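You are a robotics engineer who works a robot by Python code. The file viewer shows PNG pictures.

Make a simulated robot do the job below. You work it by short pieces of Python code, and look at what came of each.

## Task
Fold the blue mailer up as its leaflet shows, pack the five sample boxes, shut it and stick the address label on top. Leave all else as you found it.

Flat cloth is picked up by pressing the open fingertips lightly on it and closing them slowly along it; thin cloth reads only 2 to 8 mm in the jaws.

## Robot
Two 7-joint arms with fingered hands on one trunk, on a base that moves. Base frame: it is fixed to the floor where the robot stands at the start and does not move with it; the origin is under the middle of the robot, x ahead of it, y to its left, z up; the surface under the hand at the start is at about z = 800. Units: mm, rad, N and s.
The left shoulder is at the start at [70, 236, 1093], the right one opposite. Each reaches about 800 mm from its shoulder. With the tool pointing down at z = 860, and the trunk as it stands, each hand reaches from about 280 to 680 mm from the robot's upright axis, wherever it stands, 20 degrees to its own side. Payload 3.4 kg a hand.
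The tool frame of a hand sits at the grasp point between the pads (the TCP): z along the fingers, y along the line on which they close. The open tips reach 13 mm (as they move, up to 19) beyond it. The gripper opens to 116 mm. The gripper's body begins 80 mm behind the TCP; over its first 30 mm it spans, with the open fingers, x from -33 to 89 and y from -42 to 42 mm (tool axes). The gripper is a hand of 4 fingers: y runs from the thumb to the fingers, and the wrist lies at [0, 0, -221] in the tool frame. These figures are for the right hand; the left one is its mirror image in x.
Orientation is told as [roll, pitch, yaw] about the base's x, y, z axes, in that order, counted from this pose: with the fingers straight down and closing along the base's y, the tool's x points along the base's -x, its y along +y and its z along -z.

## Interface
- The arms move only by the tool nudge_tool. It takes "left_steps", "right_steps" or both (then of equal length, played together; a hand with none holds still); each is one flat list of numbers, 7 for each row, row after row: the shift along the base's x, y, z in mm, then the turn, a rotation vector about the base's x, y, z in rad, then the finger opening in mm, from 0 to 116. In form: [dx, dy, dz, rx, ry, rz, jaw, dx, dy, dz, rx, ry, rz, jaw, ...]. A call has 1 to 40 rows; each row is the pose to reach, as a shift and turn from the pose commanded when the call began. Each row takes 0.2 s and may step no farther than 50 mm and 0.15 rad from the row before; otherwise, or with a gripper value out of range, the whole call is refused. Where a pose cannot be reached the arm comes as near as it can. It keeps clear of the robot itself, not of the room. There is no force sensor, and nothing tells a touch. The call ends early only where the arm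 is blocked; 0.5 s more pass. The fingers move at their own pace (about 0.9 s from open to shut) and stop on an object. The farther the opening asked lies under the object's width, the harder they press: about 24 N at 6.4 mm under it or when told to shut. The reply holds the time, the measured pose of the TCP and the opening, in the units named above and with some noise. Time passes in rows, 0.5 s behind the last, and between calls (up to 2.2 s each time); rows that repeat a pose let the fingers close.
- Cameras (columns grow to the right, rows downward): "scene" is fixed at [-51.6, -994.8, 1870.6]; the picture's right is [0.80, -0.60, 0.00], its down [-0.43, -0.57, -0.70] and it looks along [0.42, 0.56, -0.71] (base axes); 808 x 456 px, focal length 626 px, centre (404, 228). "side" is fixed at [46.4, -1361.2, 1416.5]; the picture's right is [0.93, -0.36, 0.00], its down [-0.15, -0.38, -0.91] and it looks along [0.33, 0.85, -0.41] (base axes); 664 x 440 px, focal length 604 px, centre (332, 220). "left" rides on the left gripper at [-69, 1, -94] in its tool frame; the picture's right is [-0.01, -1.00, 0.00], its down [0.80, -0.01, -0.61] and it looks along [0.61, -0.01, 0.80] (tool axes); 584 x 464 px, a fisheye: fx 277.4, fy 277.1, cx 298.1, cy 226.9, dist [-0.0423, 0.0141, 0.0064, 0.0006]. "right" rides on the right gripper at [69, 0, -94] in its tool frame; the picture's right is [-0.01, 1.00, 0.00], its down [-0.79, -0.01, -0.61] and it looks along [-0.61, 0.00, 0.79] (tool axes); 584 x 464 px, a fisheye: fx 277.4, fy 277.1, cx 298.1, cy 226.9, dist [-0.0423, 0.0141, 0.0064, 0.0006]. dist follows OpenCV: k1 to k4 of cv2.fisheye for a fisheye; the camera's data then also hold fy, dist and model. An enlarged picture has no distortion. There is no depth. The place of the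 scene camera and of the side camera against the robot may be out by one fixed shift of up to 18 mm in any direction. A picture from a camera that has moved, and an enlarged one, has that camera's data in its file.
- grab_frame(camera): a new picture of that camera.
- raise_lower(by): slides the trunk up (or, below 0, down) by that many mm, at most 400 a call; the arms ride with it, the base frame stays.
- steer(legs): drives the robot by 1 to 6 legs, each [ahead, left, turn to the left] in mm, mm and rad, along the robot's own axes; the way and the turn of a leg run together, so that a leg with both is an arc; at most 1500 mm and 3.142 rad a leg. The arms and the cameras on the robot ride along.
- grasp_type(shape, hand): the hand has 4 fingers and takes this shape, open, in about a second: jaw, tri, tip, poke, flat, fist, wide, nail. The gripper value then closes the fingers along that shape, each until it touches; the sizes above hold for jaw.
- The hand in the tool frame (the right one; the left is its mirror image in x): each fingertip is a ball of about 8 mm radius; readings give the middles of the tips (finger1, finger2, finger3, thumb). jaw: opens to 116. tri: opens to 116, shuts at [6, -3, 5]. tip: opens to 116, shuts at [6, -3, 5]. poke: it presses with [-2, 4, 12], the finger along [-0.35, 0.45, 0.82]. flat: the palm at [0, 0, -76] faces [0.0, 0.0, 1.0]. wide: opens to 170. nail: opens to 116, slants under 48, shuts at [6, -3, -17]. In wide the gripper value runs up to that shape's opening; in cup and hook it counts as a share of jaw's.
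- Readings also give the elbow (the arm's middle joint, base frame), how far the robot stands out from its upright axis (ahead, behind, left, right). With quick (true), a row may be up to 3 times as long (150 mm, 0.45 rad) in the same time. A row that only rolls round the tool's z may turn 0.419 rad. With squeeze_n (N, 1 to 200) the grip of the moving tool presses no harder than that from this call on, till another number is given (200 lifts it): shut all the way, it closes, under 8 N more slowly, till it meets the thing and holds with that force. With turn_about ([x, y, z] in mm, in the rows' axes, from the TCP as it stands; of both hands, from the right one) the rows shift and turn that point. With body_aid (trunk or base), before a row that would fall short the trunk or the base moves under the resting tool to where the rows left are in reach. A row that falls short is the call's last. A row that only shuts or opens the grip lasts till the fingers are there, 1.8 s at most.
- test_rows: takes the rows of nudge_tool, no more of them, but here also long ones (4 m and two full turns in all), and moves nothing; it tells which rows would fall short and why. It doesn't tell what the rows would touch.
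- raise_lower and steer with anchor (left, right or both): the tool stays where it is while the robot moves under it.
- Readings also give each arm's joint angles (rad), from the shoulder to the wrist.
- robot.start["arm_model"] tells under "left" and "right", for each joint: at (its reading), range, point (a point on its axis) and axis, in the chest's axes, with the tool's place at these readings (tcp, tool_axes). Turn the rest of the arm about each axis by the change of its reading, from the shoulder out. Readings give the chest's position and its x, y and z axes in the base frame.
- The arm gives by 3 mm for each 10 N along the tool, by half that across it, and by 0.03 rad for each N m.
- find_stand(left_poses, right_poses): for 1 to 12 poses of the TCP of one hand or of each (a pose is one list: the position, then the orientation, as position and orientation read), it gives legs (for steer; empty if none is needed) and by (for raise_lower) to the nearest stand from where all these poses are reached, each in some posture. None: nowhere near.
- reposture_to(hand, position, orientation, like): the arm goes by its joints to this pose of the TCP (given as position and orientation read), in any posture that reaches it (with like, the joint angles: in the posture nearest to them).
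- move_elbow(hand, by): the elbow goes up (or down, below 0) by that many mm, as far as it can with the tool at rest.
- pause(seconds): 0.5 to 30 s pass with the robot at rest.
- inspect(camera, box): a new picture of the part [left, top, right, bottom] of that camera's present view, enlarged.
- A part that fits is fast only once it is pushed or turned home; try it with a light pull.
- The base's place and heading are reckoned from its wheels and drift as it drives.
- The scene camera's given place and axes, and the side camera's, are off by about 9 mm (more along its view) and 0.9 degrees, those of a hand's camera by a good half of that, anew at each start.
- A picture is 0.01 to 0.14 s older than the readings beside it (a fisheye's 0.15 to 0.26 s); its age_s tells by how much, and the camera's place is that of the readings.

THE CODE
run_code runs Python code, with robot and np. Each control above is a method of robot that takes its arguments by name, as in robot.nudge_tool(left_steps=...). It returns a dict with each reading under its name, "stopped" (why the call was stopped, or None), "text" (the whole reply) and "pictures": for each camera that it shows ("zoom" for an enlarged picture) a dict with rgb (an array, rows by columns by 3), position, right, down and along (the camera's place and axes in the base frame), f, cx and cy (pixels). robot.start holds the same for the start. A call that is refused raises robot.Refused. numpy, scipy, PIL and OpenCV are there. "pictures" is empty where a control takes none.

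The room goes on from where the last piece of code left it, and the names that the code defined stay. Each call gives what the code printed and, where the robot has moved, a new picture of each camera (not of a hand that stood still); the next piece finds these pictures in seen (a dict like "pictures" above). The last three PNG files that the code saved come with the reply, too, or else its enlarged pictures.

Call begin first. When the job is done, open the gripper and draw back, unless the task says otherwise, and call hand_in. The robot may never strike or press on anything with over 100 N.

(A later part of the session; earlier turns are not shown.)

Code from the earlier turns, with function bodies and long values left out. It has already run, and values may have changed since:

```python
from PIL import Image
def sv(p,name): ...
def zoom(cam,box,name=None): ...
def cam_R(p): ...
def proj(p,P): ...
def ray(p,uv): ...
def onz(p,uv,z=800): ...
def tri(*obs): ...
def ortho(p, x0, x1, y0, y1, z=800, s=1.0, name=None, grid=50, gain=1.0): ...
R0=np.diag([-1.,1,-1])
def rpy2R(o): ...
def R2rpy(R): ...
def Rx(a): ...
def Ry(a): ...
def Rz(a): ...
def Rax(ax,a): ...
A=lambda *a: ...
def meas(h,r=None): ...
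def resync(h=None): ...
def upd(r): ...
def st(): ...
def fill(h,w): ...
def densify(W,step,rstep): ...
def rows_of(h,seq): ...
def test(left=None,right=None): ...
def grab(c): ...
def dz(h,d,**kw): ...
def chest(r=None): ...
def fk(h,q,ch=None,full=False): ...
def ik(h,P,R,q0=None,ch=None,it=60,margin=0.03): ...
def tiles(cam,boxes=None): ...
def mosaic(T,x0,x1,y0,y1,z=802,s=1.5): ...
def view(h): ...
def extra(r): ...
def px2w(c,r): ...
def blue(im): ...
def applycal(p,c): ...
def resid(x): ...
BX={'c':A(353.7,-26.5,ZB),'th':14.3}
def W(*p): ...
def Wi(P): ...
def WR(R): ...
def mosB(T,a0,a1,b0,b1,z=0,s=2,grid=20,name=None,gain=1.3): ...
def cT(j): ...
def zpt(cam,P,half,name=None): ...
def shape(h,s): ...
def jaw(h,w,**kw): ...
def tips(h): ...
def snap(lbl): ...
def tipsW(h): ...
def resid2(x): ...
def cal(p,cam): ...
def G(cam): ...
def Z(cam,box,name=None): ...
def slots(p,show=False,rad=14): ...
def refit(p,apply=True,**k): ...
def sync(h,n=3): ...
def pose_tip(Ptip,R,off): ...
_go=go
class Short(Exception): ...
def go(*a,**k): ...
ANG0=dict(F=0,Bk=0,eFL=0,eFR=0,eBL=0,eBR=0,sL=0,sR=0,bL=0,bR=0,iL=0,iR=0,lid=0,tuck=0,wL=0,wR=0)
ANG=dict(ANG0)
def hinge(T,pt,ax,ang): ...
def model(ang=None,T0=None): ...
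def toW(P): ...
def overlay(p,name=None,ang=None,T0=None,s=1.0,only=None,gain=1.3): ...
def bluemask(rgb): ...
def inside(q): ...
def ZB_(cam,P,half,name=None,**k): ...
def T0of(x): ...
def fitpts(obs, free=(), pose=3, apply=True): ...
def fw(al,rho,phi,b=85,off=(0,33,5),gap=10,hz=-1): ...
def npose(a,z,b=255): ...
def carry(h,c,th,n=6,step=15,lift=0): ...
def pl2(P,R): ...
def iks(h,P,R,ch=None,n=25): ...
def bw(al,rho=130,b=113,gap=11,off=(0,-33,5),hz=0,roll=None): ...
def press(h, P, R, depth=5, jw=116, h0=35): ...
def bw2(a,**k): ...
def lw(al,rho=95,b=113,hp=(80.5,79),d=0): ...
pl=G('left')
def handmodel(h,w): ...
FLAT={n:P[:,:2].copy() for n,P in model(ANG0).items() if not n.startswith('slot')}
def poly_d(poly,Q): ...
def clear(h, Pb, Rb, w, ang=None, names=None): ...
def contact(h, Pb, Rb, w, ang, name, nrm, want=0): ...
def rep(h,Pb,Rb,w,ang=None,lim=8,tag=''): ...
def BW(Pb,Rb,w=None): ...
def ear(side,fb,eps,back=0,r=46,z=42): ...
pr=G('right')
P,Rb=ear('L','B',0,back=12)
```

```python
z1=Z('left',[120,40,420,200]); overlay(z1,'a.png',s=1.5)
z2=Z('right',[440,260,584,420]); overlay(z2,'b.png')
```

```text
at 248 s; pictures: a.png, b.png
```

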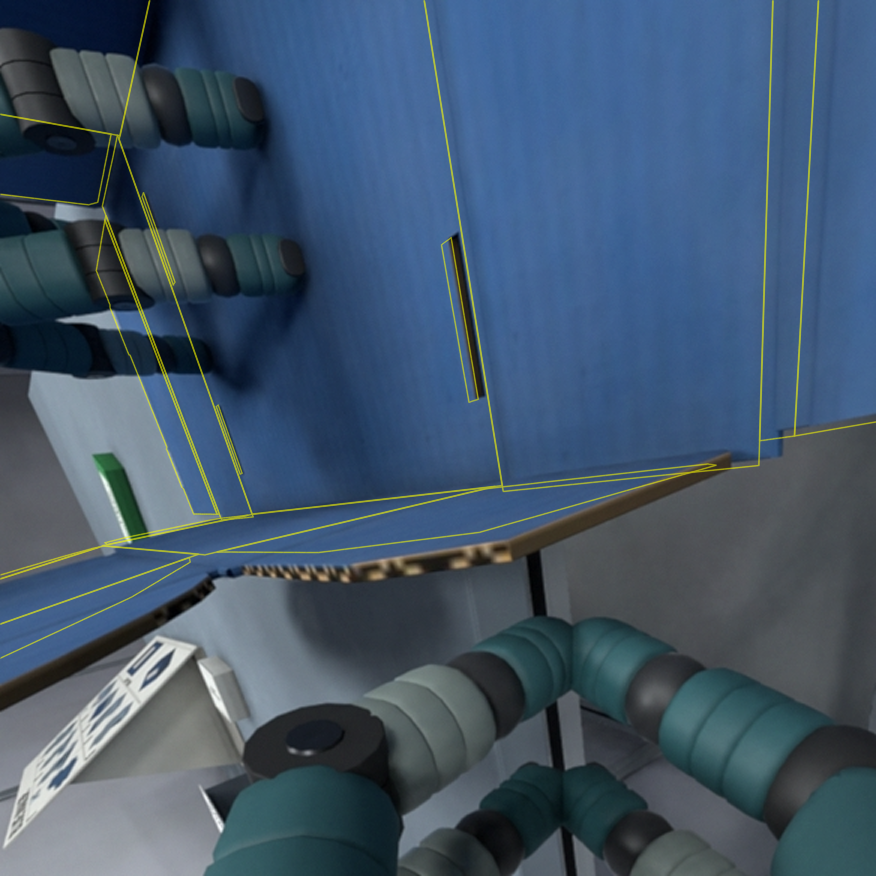

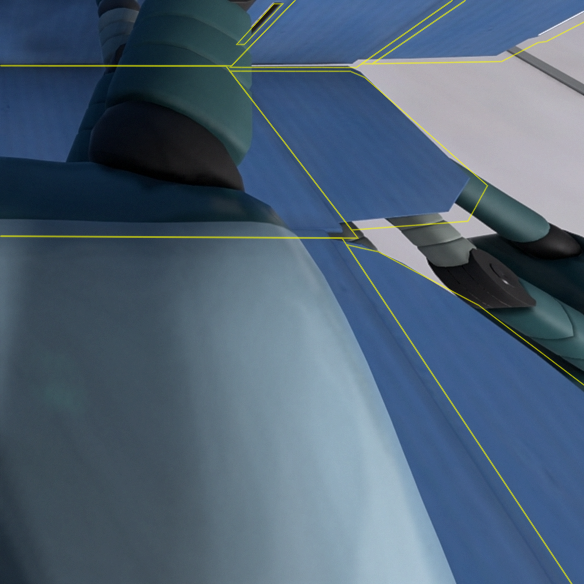

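```python
ANG.update(Bk=85,lid=-3)
path=[ear('L','B',e,z=34) for e in [0,10,20,30,40,50,60,70,80,90,100,110,120,128]]
rep('left',*path[0],0); rep('left',*path[-1],0,{'eBL':128})
go(left=[BW(*p) for p in path],step=14); st(); p1=G('left')
go(left=[BW(*ear('L','B',e,z=34)) for e in (115,100,85)]+[BW(*ear('L','B',75,z=40,back=25))],step=14); p2=G('left')
Image.fromarray(np.hstack([overlay(p1,ang={'eBL':128}),overlay(p2,ang={'eBL':84})])).save('a.png')
```

```text
[119. 184.  34.] {'eBL': (0.1, 'dist', [148.0, 186.0])}
 [ 34. 109.  34.] {'eBL': (0.1, 'tip', [116.0, 152.0])}
NOTE ['left hand out of reach, approached as far as the arm can: row 12 (row 12: joint 4, 7 at its end (1 is at the shoulder); short by 11.0 mm and 0.105 rad)']
STOPPED None
left [365.5 341.8 833.7] rpy [ 4.840e+01 -1.000e-01 -1.622e+02] w 0.0 err [0. 0. 0.] [0. 0. 0.] q [ 0.92  1.58 -0.96  2.49 -1.5   0.71  3.01] elb [170. 765. 991.]
right [318.7 166.6 813.5] rpy [-0.1 -0.2 -0.1] w 115.8 err [0.3 2.  8.4] [-0.1 -0.2  0.2] q [ 2.05  0.41 -1.91  1.9  -1.19  1.31  2.68] elb [ 160.  -90. 1102.]
t 251.9 base [-51.6, 296.9, -0.258] chest z 988.9 stopped None
Traceback (most recent call last):
  File "code49", line 5, in <module>
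    go(left=[BW(*p) for p in path],step=14); st(); p1=G('left')
    ~~^^^^^^^^^^^^^^^^^^^^^^^^^^^^^^^^^^^^^
  File "code20", line 5, in go
    if not _go(*a,**k): st(); raise Short('move ended early')
                              ^^^^^^^^^^^^^^^^^^^^^^^^^^^^^^^
Short: move ended early
at 252 s; pictures: scene, left, side
```

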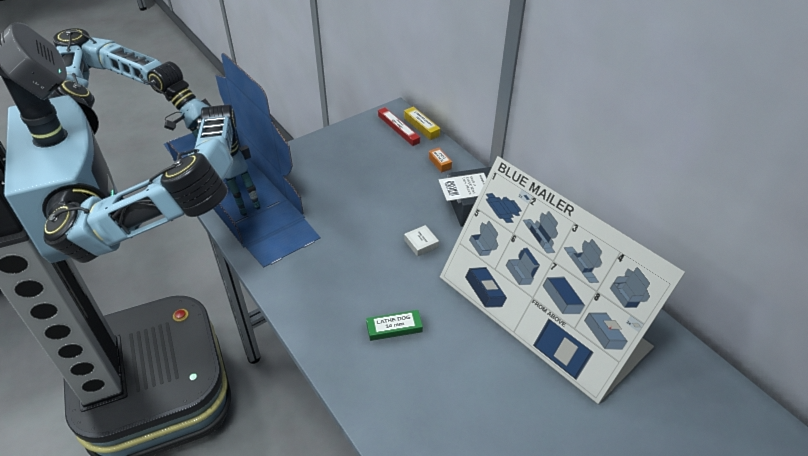

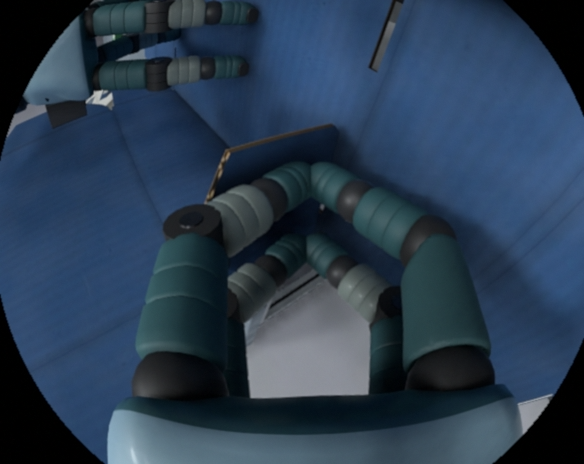

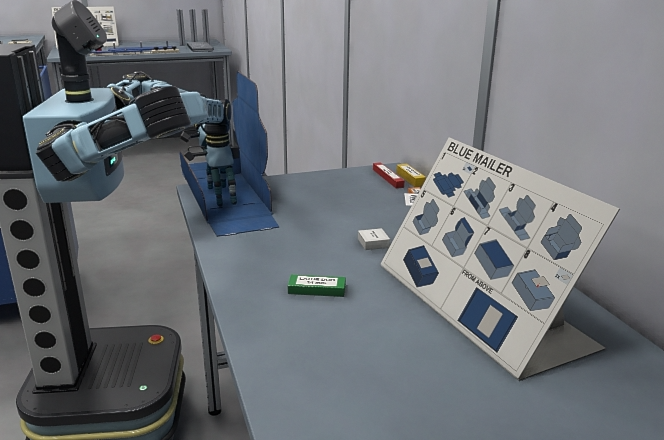

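```python
def pretest(left=None,right=None,step=35,rstep=0.12,**kw):
    Wp={h:fill(h,w) for h,w in(('left',left),('right',right)) if w}
    D=densify(Wp,step,rstep); n=len(next(iter(D.values()))); idx=sorted(set(np.linspace(0,n-1,min(n,40)).round().astype(int)))
    r=robot.test_rows(**{h+'_steps':rows_of(h,[D[h][i] for i in idx]) for h in D})
    bad=[l for l in r['text'].split('\n') if 'short' in l]
    return bad,len(idx)
def go(*a,force=False,**k):
    if not force:
        bad,n=pretest(*a,**k)
        if bad: print('of',n,'rows:',bad); raise Short('test failed, nothing moved')
    if not _go(*a,**k): st(); raise Short('move ended early')
    return True
def earB(side,eps,back=0,z=34,ymax=8,slant=48,r=None):
    s=1 if side=='L' else -1; h='left' if s>0 else 'right'; name='eB'+side
    e=np.radians(eps); u=A(-np.sin(e),s*np.cos(e),0); n=A(np.cos(e),s*np.sin(e),0); H=A(81.5,s*122.5,0)
    Rb=Rz(s*np.interp(eps,[0,70,110],[-12,0,ymax]))@Rx(-s*slant)@(Rz(180) if s>0 else np.eye(3))@R0
    P=H+u*(r or np.interp(eps,[0,45,90,132],[62,56,50,56]))+A(0,0,z)
    return contact(h,P,Rb,0,{name:eps},name,n,back),Rb
ANG['Bk']=88
path=[earB('L',e) for e in(105,112,120,128)]; rep('left',*path[-1],0,{'eBL':128})
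go(left=[BW(*p) for p in path],step=8); st(); p1=G('left')
go(left=[BW(*earB('L',e)) for e in (115,100,85)]+[BW(*earB('L',75,z=40,back=25))],step=14); p2=G('left')
Image.fromarray(np.hstack([overlay(p1,ang={'eBL':128}),overlay(p2,ang={'eBL':84})])).save('a.png')
```

```text
[ 21. 110.  34.] {'eBL': (0.0, 'tip', [117.0, 167.0])}
left [353.6 313.8 836.4] rpy [ 4.780e+01  1.000e-01 -1.727e+02] w 0.0 err [ 0.2 -1.2  0.4] [ 0.2 -0.   0. ] q [ 0.95  1.41 -0.94  2.42 -1.41  0.84  2.85] elb [203. 749. 962.]
right [319.1 164.8 813.4] rpy [ 0.1 -0.2 -0.1] w 114.3 err [0.7 0.2 8.3] [ 0.1 -0.2  0.2] q [ 2.05  0.41 -1.91  1.91 -1.19  1.31  2.68] elb [ 162.  -89. 1100.]
t 253.5 base [-51.6, 296.9, -0.258] chest z 988.9 stopped None
at 255 s; pictures: scene, left, side, a.png
```

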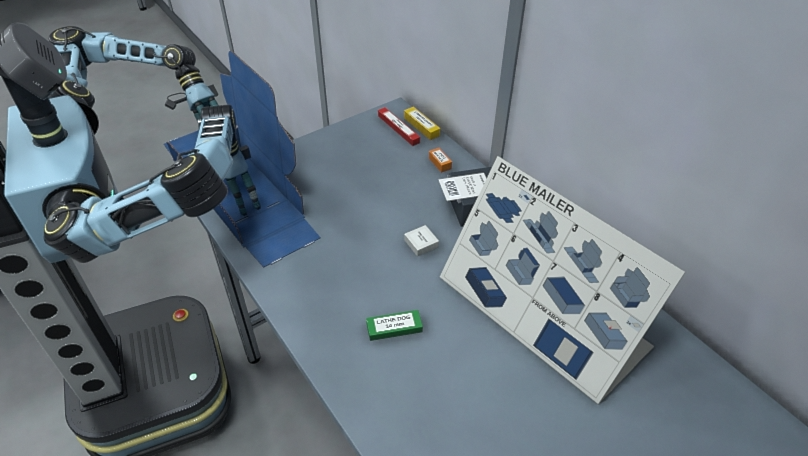

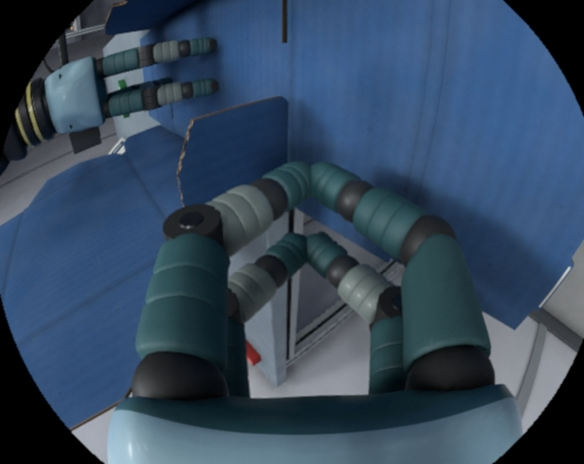

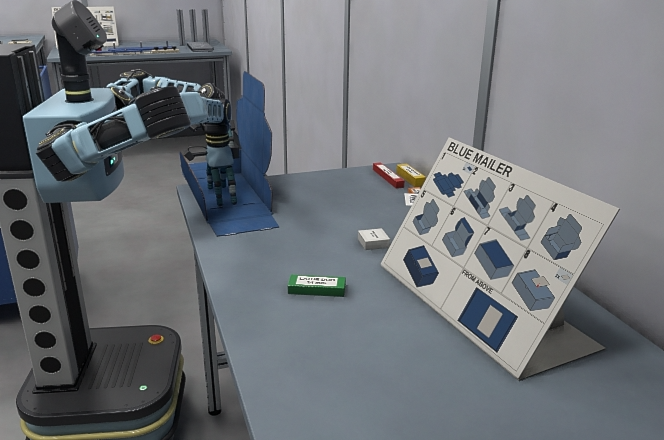

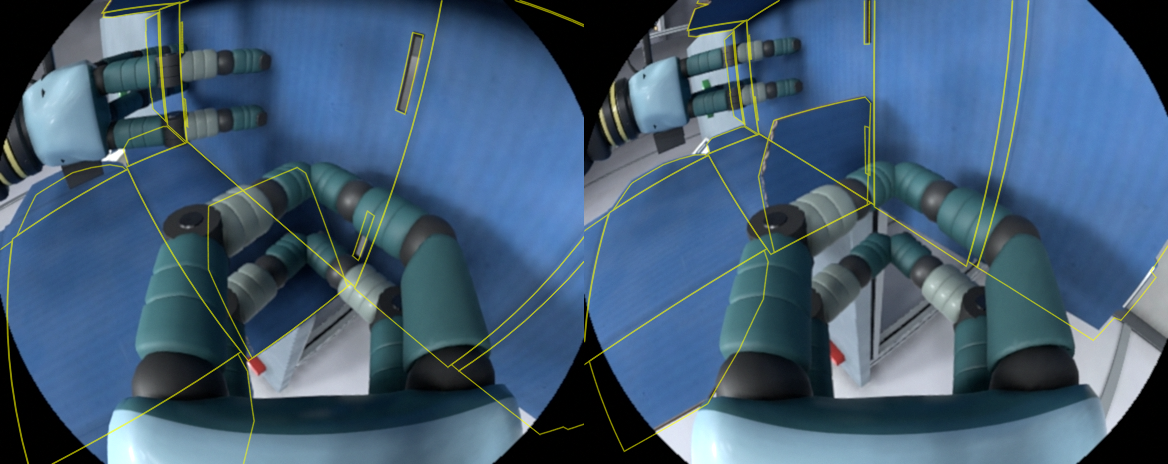

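```python
ANG.update(eBL=85,Bk=88,lid=-5)
go(left=[(W(20,260,130),WR(Rx(-35)@Rz(180)@R0))],right=[(W(-20,-40,125),)])
go(right=[(W(-20,-190,135),WR(Rz(60)@R0))])
r=upd(robot.raise_lower(by=100)); print(extra(r))
r=upd(robot.steer(legs=[[-50,0,0],[0,0,0.26],[-20,-100,0]])); print(extra(r)); sync('left',2); sync('right',2); st()
```

```text
[]
[]
left [ 229.7  470.7 1031.2] rpy [ 3.46e+01 -1.00e-01 -1.66e+02] w 0.0 err [ 0.  -0.1  0. ] [-0. -0.  0.] q [ 1.03  1.74 -0.62  2.19 -0.83  1.41  2.38] elb [ -63.  716. 1119.]
right [ 300.    26.4 1036.7] rpy [ 0.1  0.  73.9] w 115.4 err [0. 0. 0.] [ 0. -0.  0.] q [ 2.12  0.85 -1.68  1.85 -1.14  1.76  1.31] elb [ 122. -214. 1191.]
t 267.0 base [-120.7, 206.7, -0.004] chest z 1085.8 stopped None
at 267 s; pictures: scene, right, left, side
```

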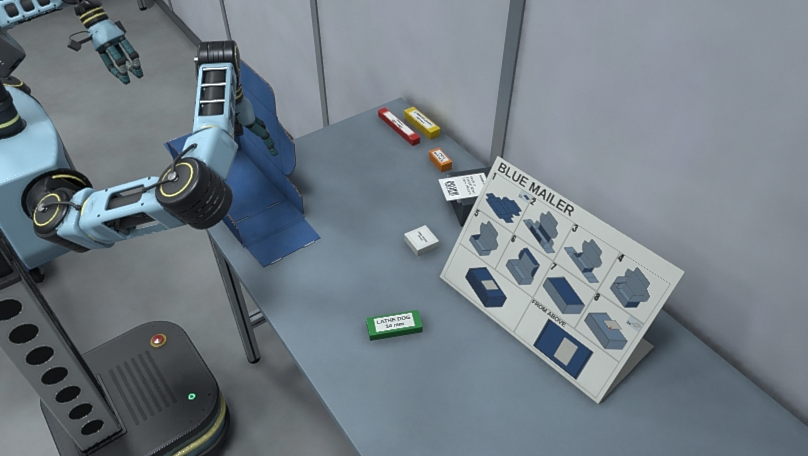

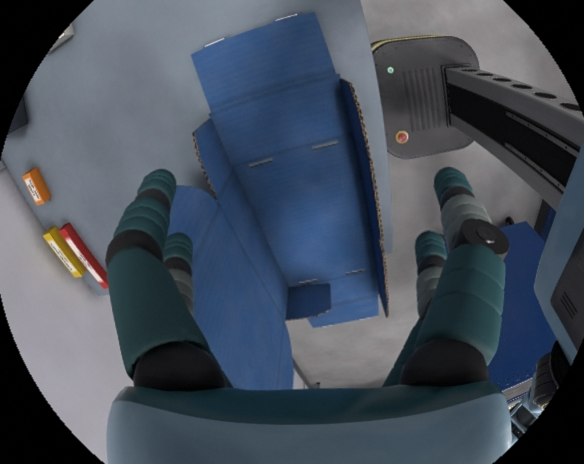

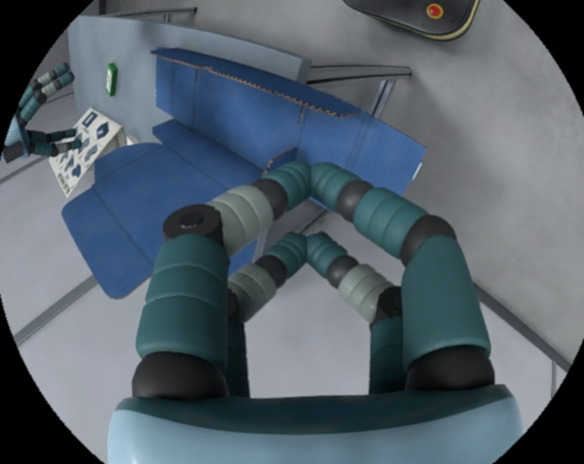

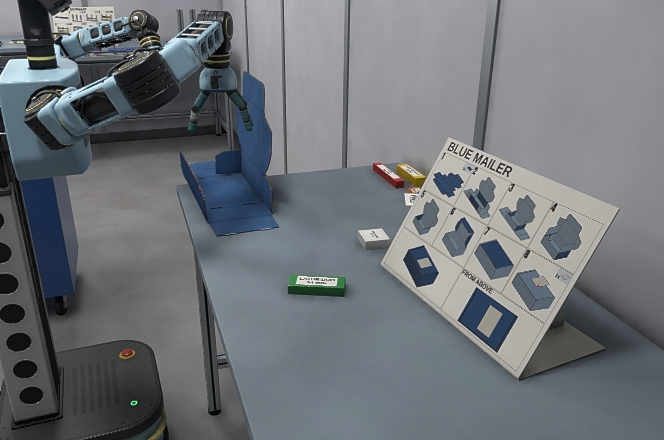

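```python
refit(G('right'),rad=18)
go(right=[(W(-12,-40,135),WR(R0))]); refit(G('right')); press('right',(-12,-40,0),R0,7); refit(G('right'))
def earF(side,eps,back=0,z=34,ymax=8,slant=40,r=None):
    s=1 if side=='L' else -1; h='left' if s>0 else 'right'; name='eF'+side
    e=np.radians(eps); u=A(np.sin(e),s*np.cos(e),0); n=A(-np.cos(e),s*np.sin(e),0); H=A(-81.5,s*122.5,0)
    Rb=Rz(-s*np.interp(eps,[0,70,110],[-8,0,ymax]))@Rx(-s*slant)@(Rz(180) if s>0 else np.eye(3))@R0
    P=H+u*(r or np.interp(eps,[0,45,90,132],[62,56,46,47]))+A(0,0,z)
    return contact(h,P,Rb,0,{name:eps},name,n,back),Rb
for e in(0,45,90,110,128): rep('left',*earF('L',e,slant=46),0,{'eFL':e})
P,Rb=earF('L',0,back=14,slant=46)
path=[earF('L',e,slant=46) for e in [0,10,20,30,40,50,60,70,80,90,100,110,120,128]]
print(pretest(left=[BW(P+A(0,20,80),Rb),BW(P,Rb)]+[BW(*p) for p in path]))
```

```text
slots 4 shift [-1.8 -5.7] turn -0.03 res 1.8
BX [329.  199.7 802. ] -0.82
slots 3 shift [-0.2  2.6] turn 0.12 res 0.3
BX [328.8 202.3 802. ] -0.7
right pressed by 5.6
slots 3 shift [ 1.  -0.4] turn -0.45 res 0.8
BX [329.8 201.9 802. ] -1.15
 [-114.  184.   34.] {'eFL': (0.1, 'dist', [-147.0, 183.0])}
 [-64. 184.  34.] {'eFL': (0.0, 'tip', [-117.0, 187.0])}
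 [-36. 144.  34.] {'eFL': (0.0, 'tip', [-117.0, 187.0])}
 [-30. 129.  34.] {'eFL': (0.0, 'tip', [-118.0, 153.0]), 'eBL': (6.6, 'dist')}
 [-27. 116.  34.] {'eFL': (0.0, 'tip', [-117.0, 158.0]), 'eBL': (2.1, 'dist')}
([], 21)
at 273 s; pictures: scene, right, side
```

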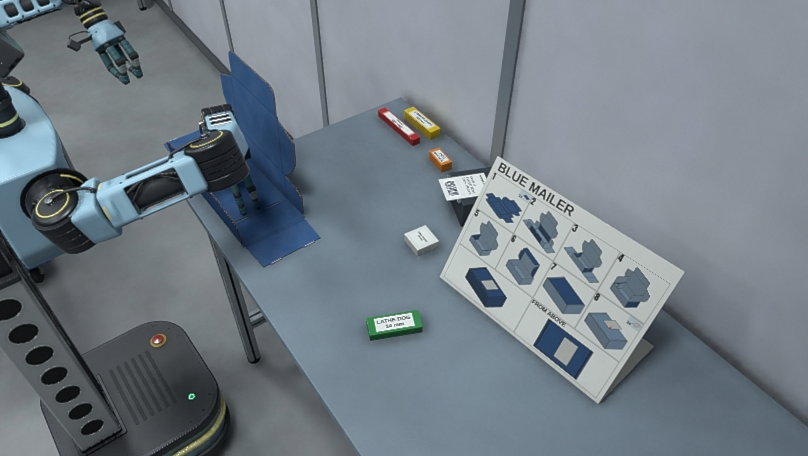

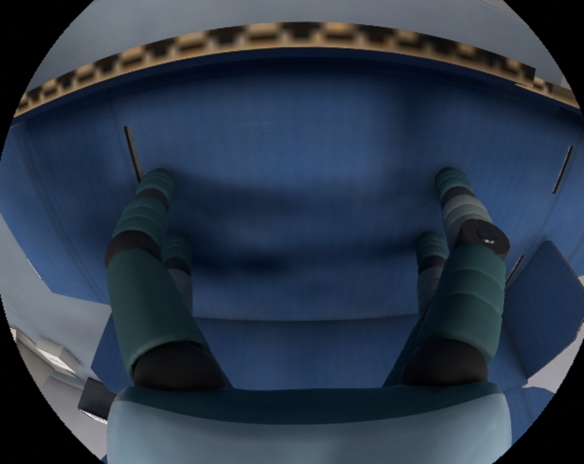

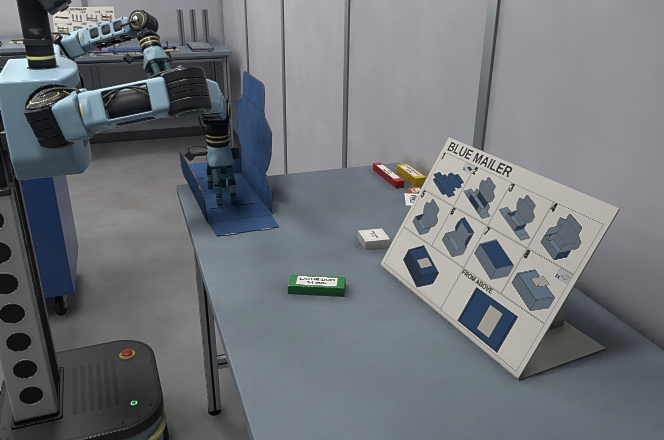

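```python
go(left=[BW(P+A(0,20,80),Rb)]); sync('left',2); go(left=[BW(P,Rb)],step=20)
go(left=[BW(*p) for p in path],step=14); st(); p1=G('right')
go(left=[BW(*earF('L',e,slant=46)) for e in (115,100,85)]+[BW(*earF('L',75,z=40,back=25,slant=46))],step=14)
go(left=[(W(0,190,130),WR(Rx(-15)@Rz(180)@R0),116)]); p2=G('left')
Image.fromarray(np.hstack([overlay(p1,ang={'eFL':128}),overlay(p2,ang={'eFL':84})])).save('a.png')
```

```text
left [305.  317.1 835.3] rpy [ 46.2   0.  170.7] w 0.0 err [ 0.3 -0.8 -0.7] [-0.2  0.  -0.1] q [ 0.94  1.01 -1.11  1.84 -1.2   1.15  2.01] elb [  91.  661. 1000.]
right [316.3 162.6 814.2] rpy [ 0.1 -0.2 -0.7] w 115.7 err [-0.   0.1  7.6] [ 0.1 -0.2  0. ] q [ 1.83  0.37 -2.02  1.75 -1.38  1.18  2.87] elb [ 209. -103. 1144.]
t 280.5 base [-120.7, 206.7, -0.004] chest z 1087.4 stopped None
at 285 s; pictures: scene, left, side, a.png
```

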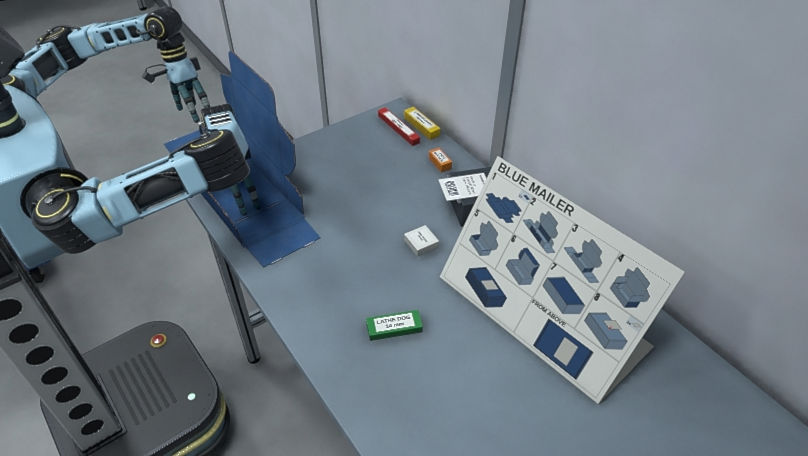

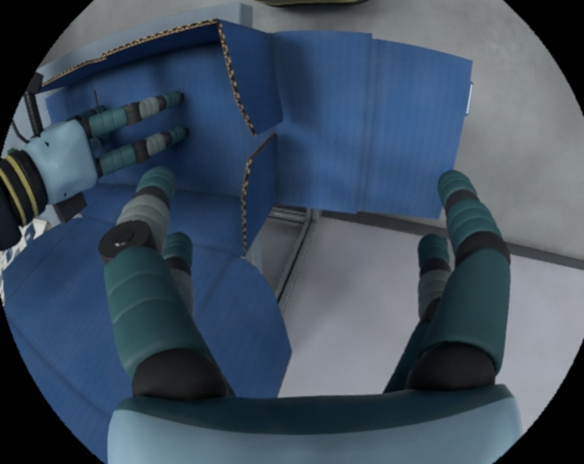

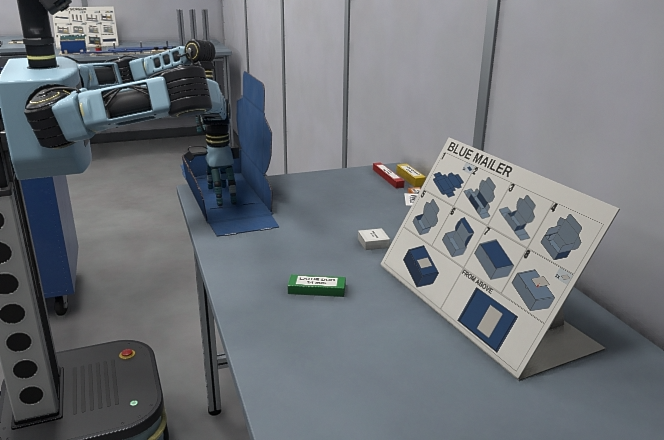

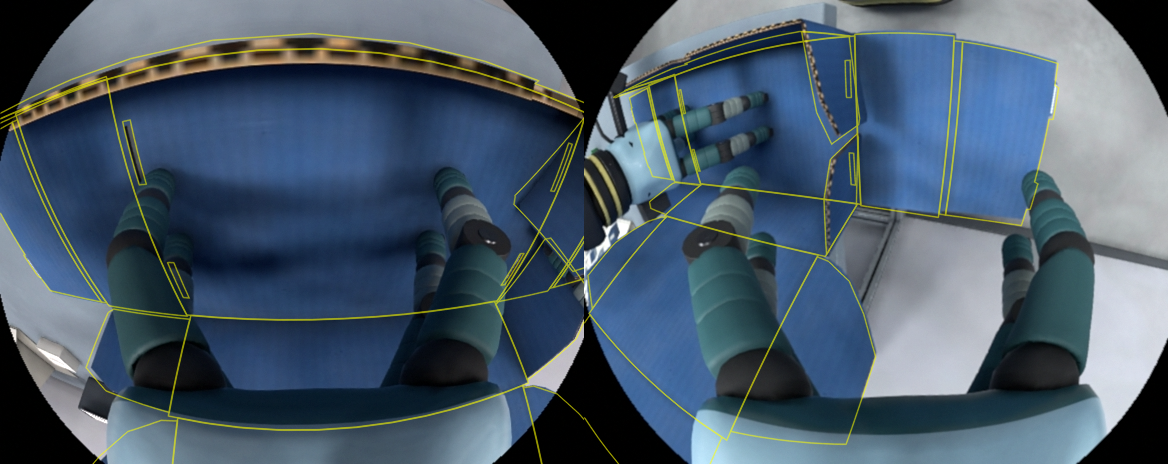

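```python
ANG.update(eFL=80,F=88)
go(right=[(W(-12,-40,130),)]); go(right=[(W(0,-290,140),WR(Rx(48)@R0),0)]); jaw('right',0)
go(left=[(W(-12,25,130),WR(Rz(180)@R0),116)]); sync('left',2); refit(G('left')); press('left',(-12,25,0),Rz(180)@R0,7); refit(G('left'))
sync('right',2)
P,Rb=earB('R',0,back=14); path=[earB('R',e) for e in [0,10,20,30,40,50,60,70,80,90,100,110,120,128]]
print(pretest(right=[BW(P+A(0,-60,40),Rb),BW(P,Rb)]+[BW(*p) for p in path]))
go(right=[BW(P+A(0,-60,40),Rb)]); go(right=[BW(P,Rb)],step=20); overlay(G('right'),'a.png')
```

```text
slots 3 shift [5.4 4. ] turn -1.02 res 11.6
BX [335.3 205.8 802. ] -2.17
left pressed by 5.7
slots 2 shift [-5.4 -2.7] turn 1.46 res 1.3
BX [329.8 203.3 802. ] -0.71
([], 22)
at 300 s; pictures: scene, right, left, side, a.png
```

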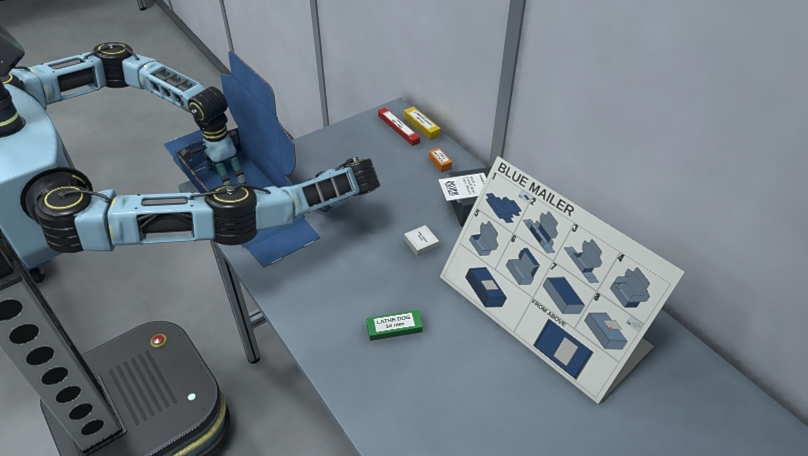

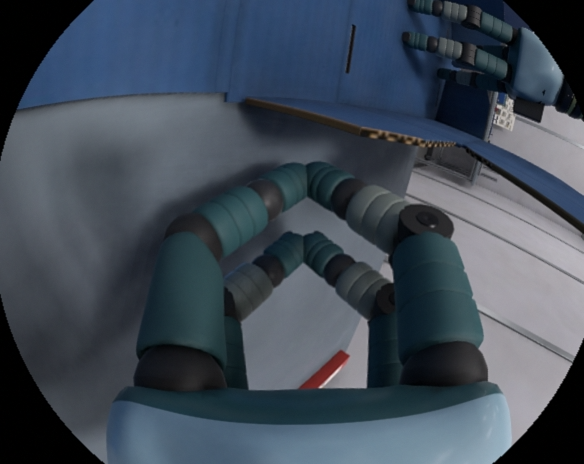

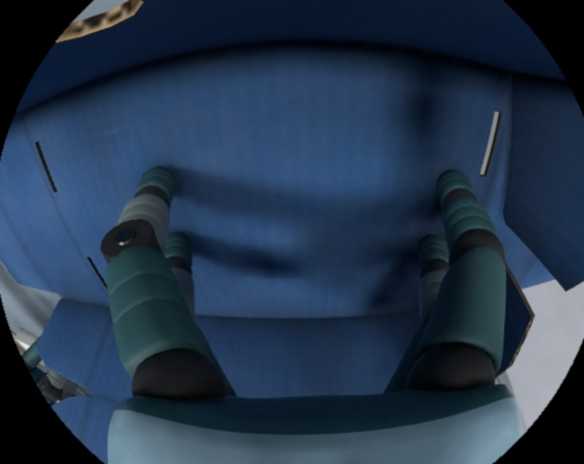

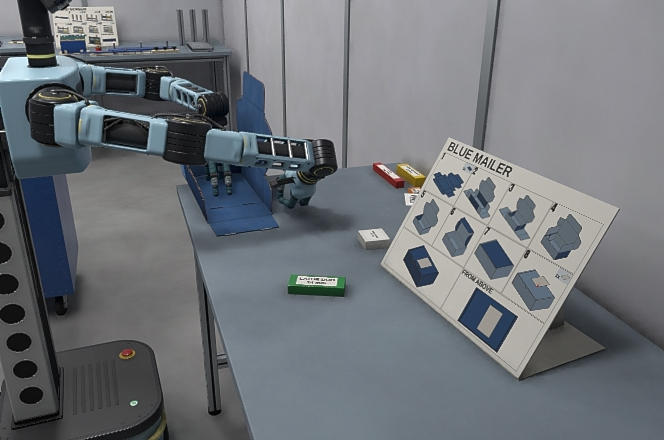

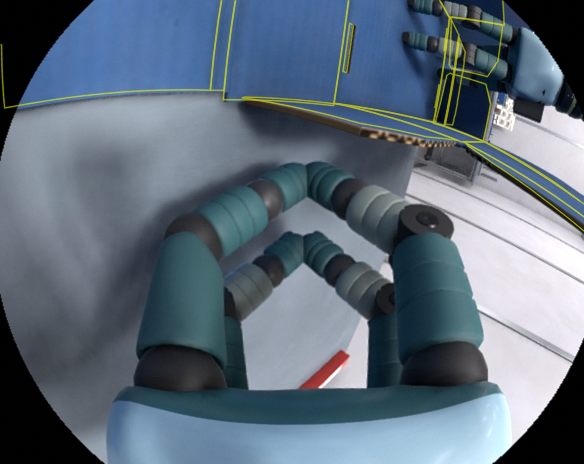

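```python
_refit=refit
def refit(p,apply=True,maxres=3,**k):
    o,m=slots(p,**k)
    if len(o)<2: print('slots found',len(o),o-m if len(o) else ''); return
    oc=o-o.mean(0); mc=m-m.mean(0); th=np.degrees(np.arctan2((mc[:,0]*oc[:,1]-mc[:,1]*oc[:,0]).sum(),(mc*oc).sum()))
    t=o.mean(0)-Rz(th)[:2,:2]@m.mean(0); res=np.abs(m@Rz(th)[:2,:2].T+t-o).max()
    if apply and res<maxres: BX['c']=W(t[0],t[1],0); BX['th']+=th
    print('slots',len(o),'shift',np.round(t,1),'turn',round(th,2),'res',round(res,1),'BX',np.round(BX['c'],1),round(BX['th'],2))
go(right=[BW(*p) for p in path],step=14)
go(right=[BW(*earB('R',e)) for e in (115,100,85)]+[BW(*earB('R',75,z=40,back=25))],step=14); p1=G('right'); ANG['eBR']=84
P,Rb=earF('R',0,back=14,slant=46); path=[earF('R',e,slant=46) for e in [0,10,20,30,40,50,60,70,80,90,100,110,120,131]]
go(right=[BW(A(0,-245,70),Rb),BW(P+A(0,-62,35),Rb)]); go(right=[BW(P,Rb)],step=20); p2=G('right'); st()
Image.fromarray(np.hstack([overlay(p1),overlay(p2)])).save('a.png')
```

```text
left [323.6 234.2 813.1] rpy [ -0.2   0.2 178. ] w 115.9 err [-0.7  3.   7.3] [ 0.2 -0.2  0.2] q [ 1.39  0.38 -1.54  1.66 -1.74  1.55  2.82] elb [ 207.  518. 1048.]
right [199.   18.7 835.4] rpy [45.8  0.1 -9. ] w 0.2 err [ 0.9 -1.7 -0.6] [-0.2  0.1 -0.3] q [ 1.4   1.71 -1.81  2.37 -1.12  0.75  2.01] elb [ -64. -303. 1087.]
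t 310.2 base [-120.7, 206.7, -0.004] chest z 1090.9 stopped None
at 310 s; pictures: scene, right, side, a.png
```

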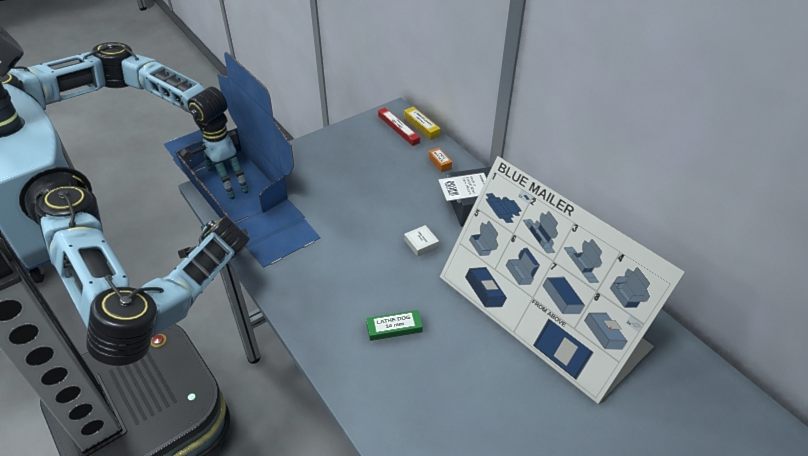

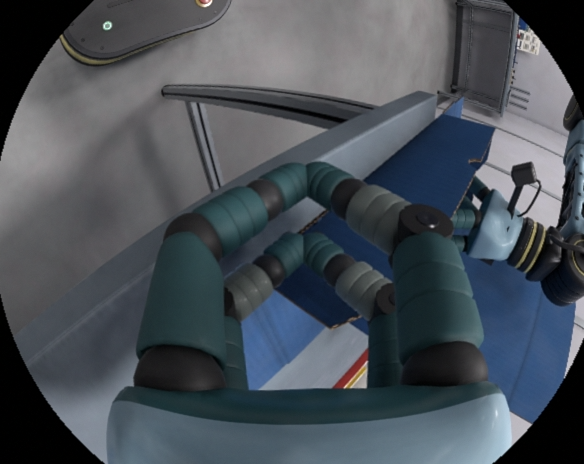

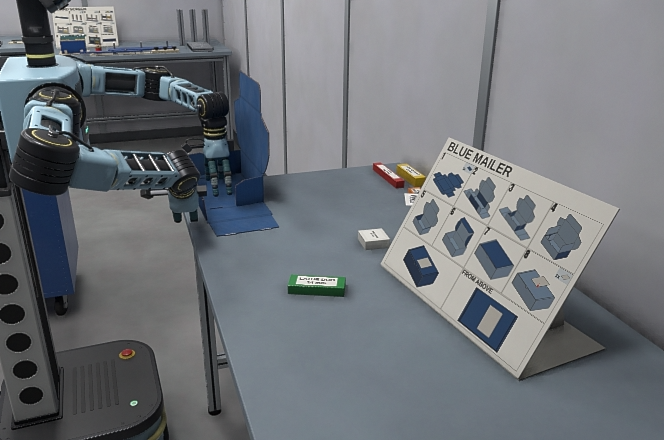

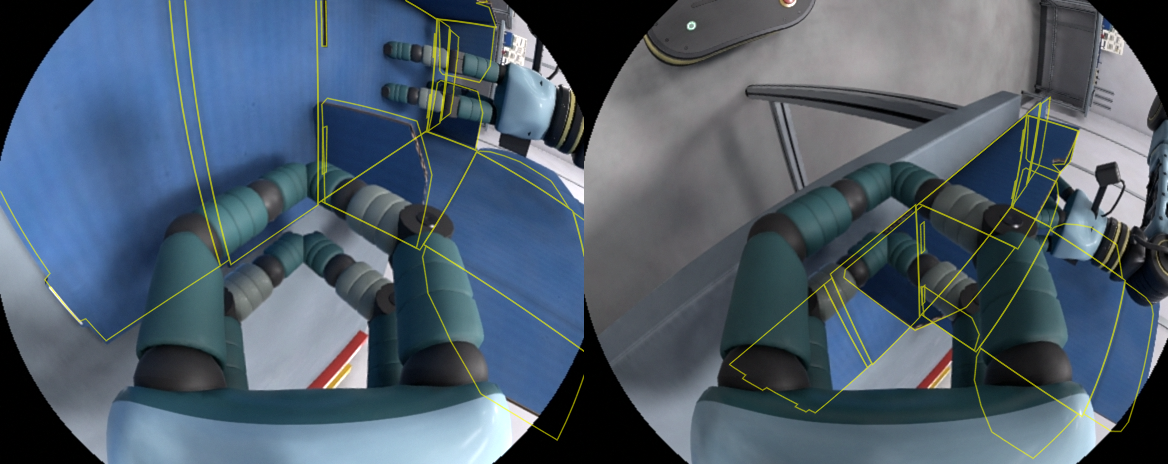

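```python
go(right=[BW(*p) for p in path],step=14)
go(right=[BW(*earF('R',e,slant=46)) for e in (115,100,85)]+[BW(*earF('R',75,z=40,back=25,slant=46))],step=14); ANG['eFR']=83
go(right=[(W(-10,-200,130),WR(Rx(15)@Rz(60)@R0),116)]); p2=G('right'); overlay(p2,'a.png',s=1.5)
zs=ZB_('side',W(40,0,130),100,'b.png')
```

```text
at 319 s; pictures: scene, right, side, a.png, b.png
```

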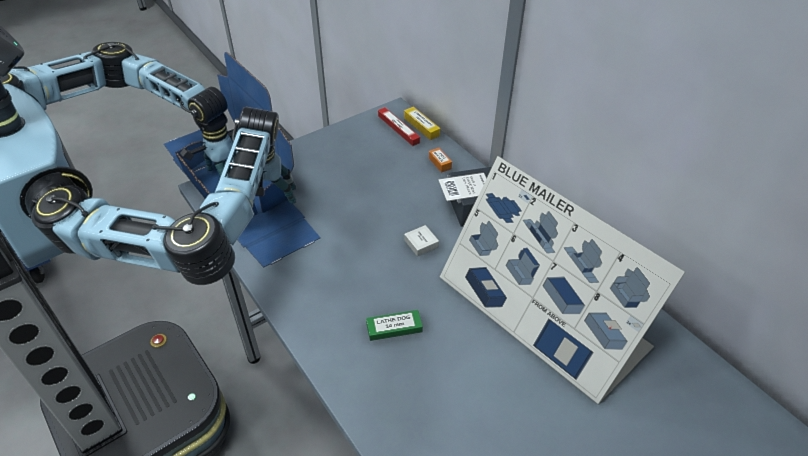

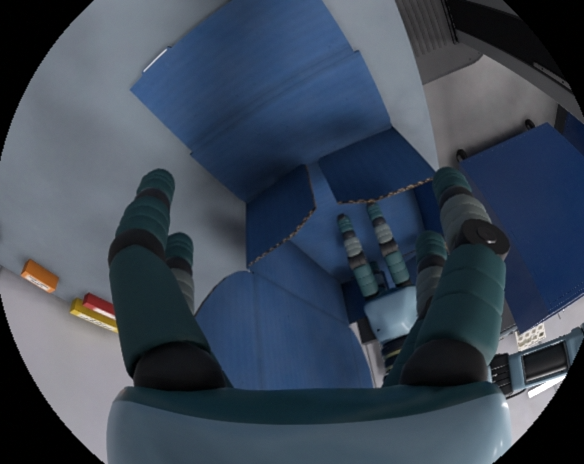

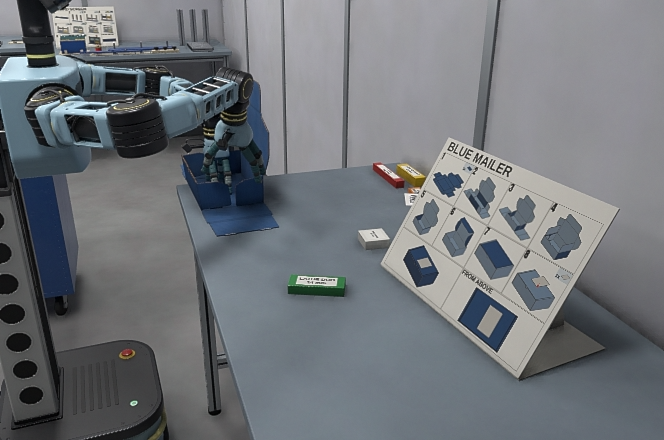

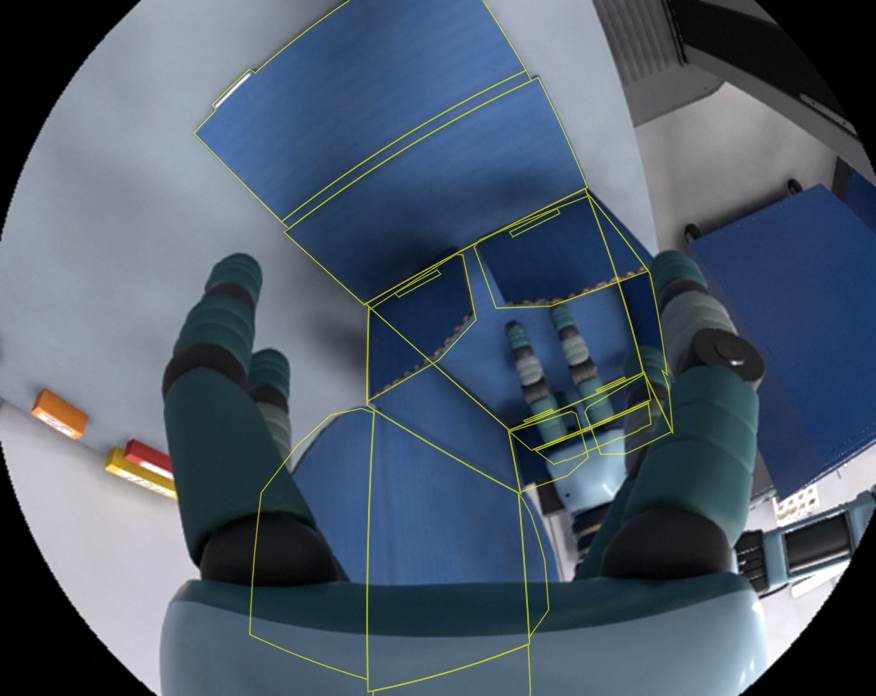

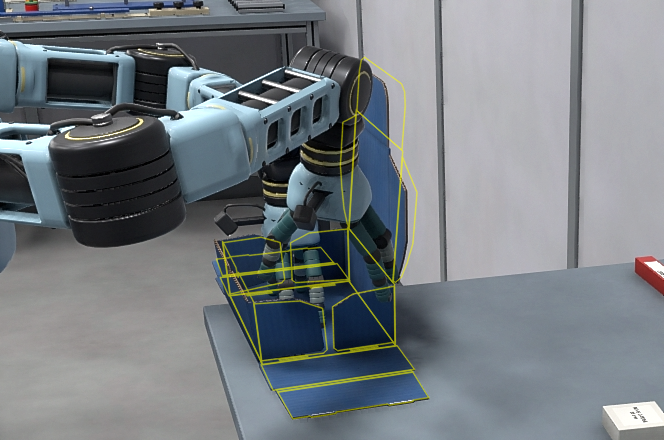

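```python
ANG.update(Bk=90,lid=-1,eBR=82,eFR=84)
def lwR(al,rho=95,b=-113,hp=(80.5,77),d=0):
    r=A(np.cos(np.radians(al)),0,np.sin(np.radians(al))); n=A(np.sin(np.radians(al)),0,-np.cos(np.radians(al)))
    R=WR(Ry(-al)@Rx(90)@R0); return (pose_tip(W(*(A(hp[0],b,hp[1])+rho*r+(1.5+d)*n)),R,(0,0,5)),R)
seq=[(W(0,-250,150),WR(Rx(45)@Rz(75)@R0),40),lwR(89,b=-220)+(40,)]
print(pretest(right=seq+[lwR(89),lwR(50),lwR(75,b=-220)]))
go(right=seq); sync('right',2); go(right=[lwR(89,b=-205)]); overlay(G('right'),'a.png')
```

```text
([], 26)
at 324 s; pictures: scene, right, side, a.png
```

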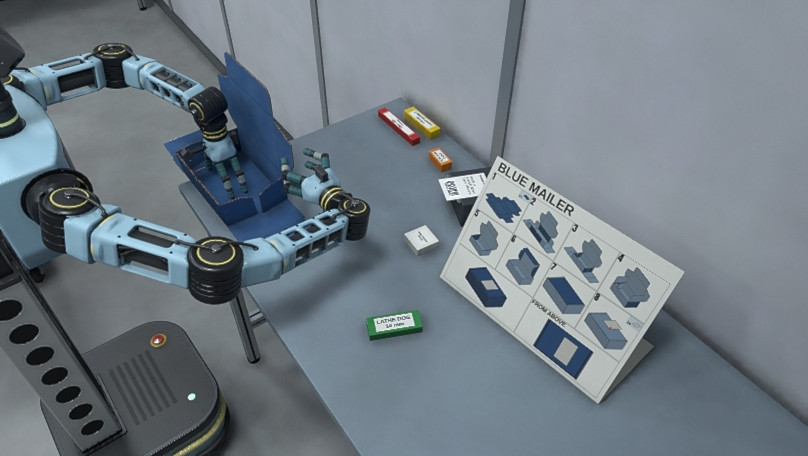

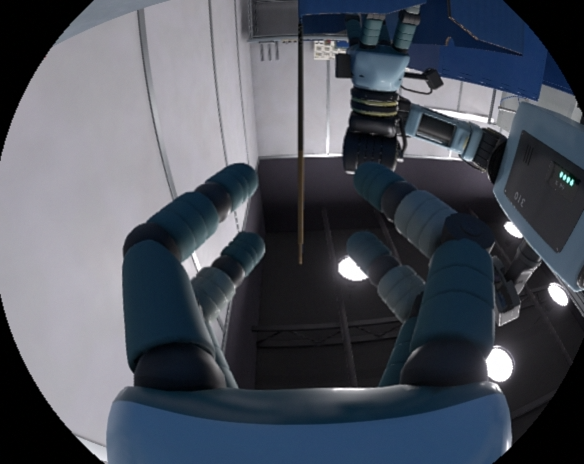

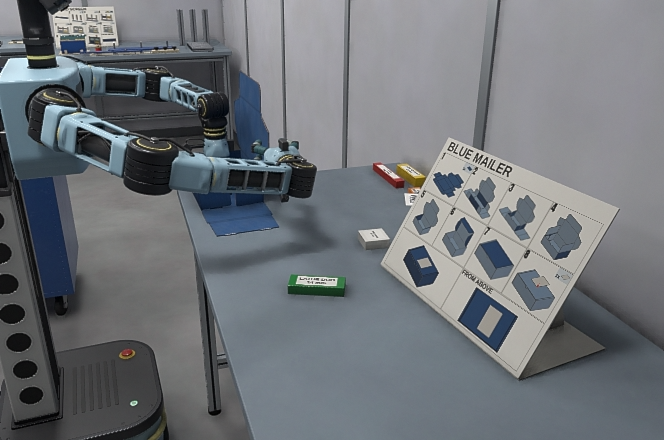

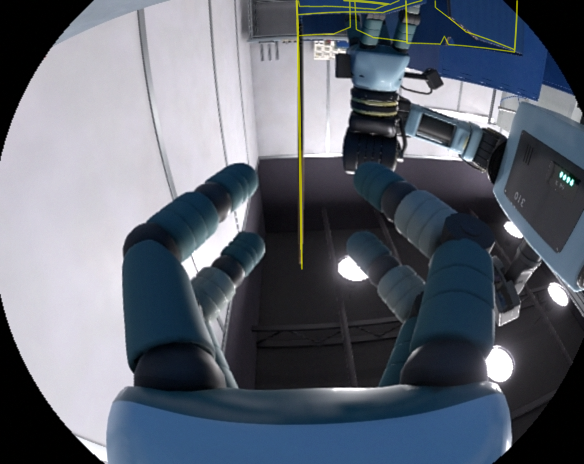

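```python
go(right=[lwR(89)],step=20); jaw('right',4)
go(right=[lwR(a) for a in range(85,49,-5)],step=10); zs=ZB_('side',W(60,0,130),100,'a.png',ang={'Bk':90,'lid':-35})
go(right=[lwR(a) for a in range(55,76,5)],step=10); jaw('right',40); go(right=[lwR(77,b=-210)],step=20)
overlay(G('right'),'c.png',ang={'Bk':90,'lid':-13}); zs=ZB_('side',W(40,0,130),100,'b.png',ang={'Bk':90,'lid':-13})
```

```text
at 334 s; pictures: scene, right, side, a.png, c.png, b.png
```

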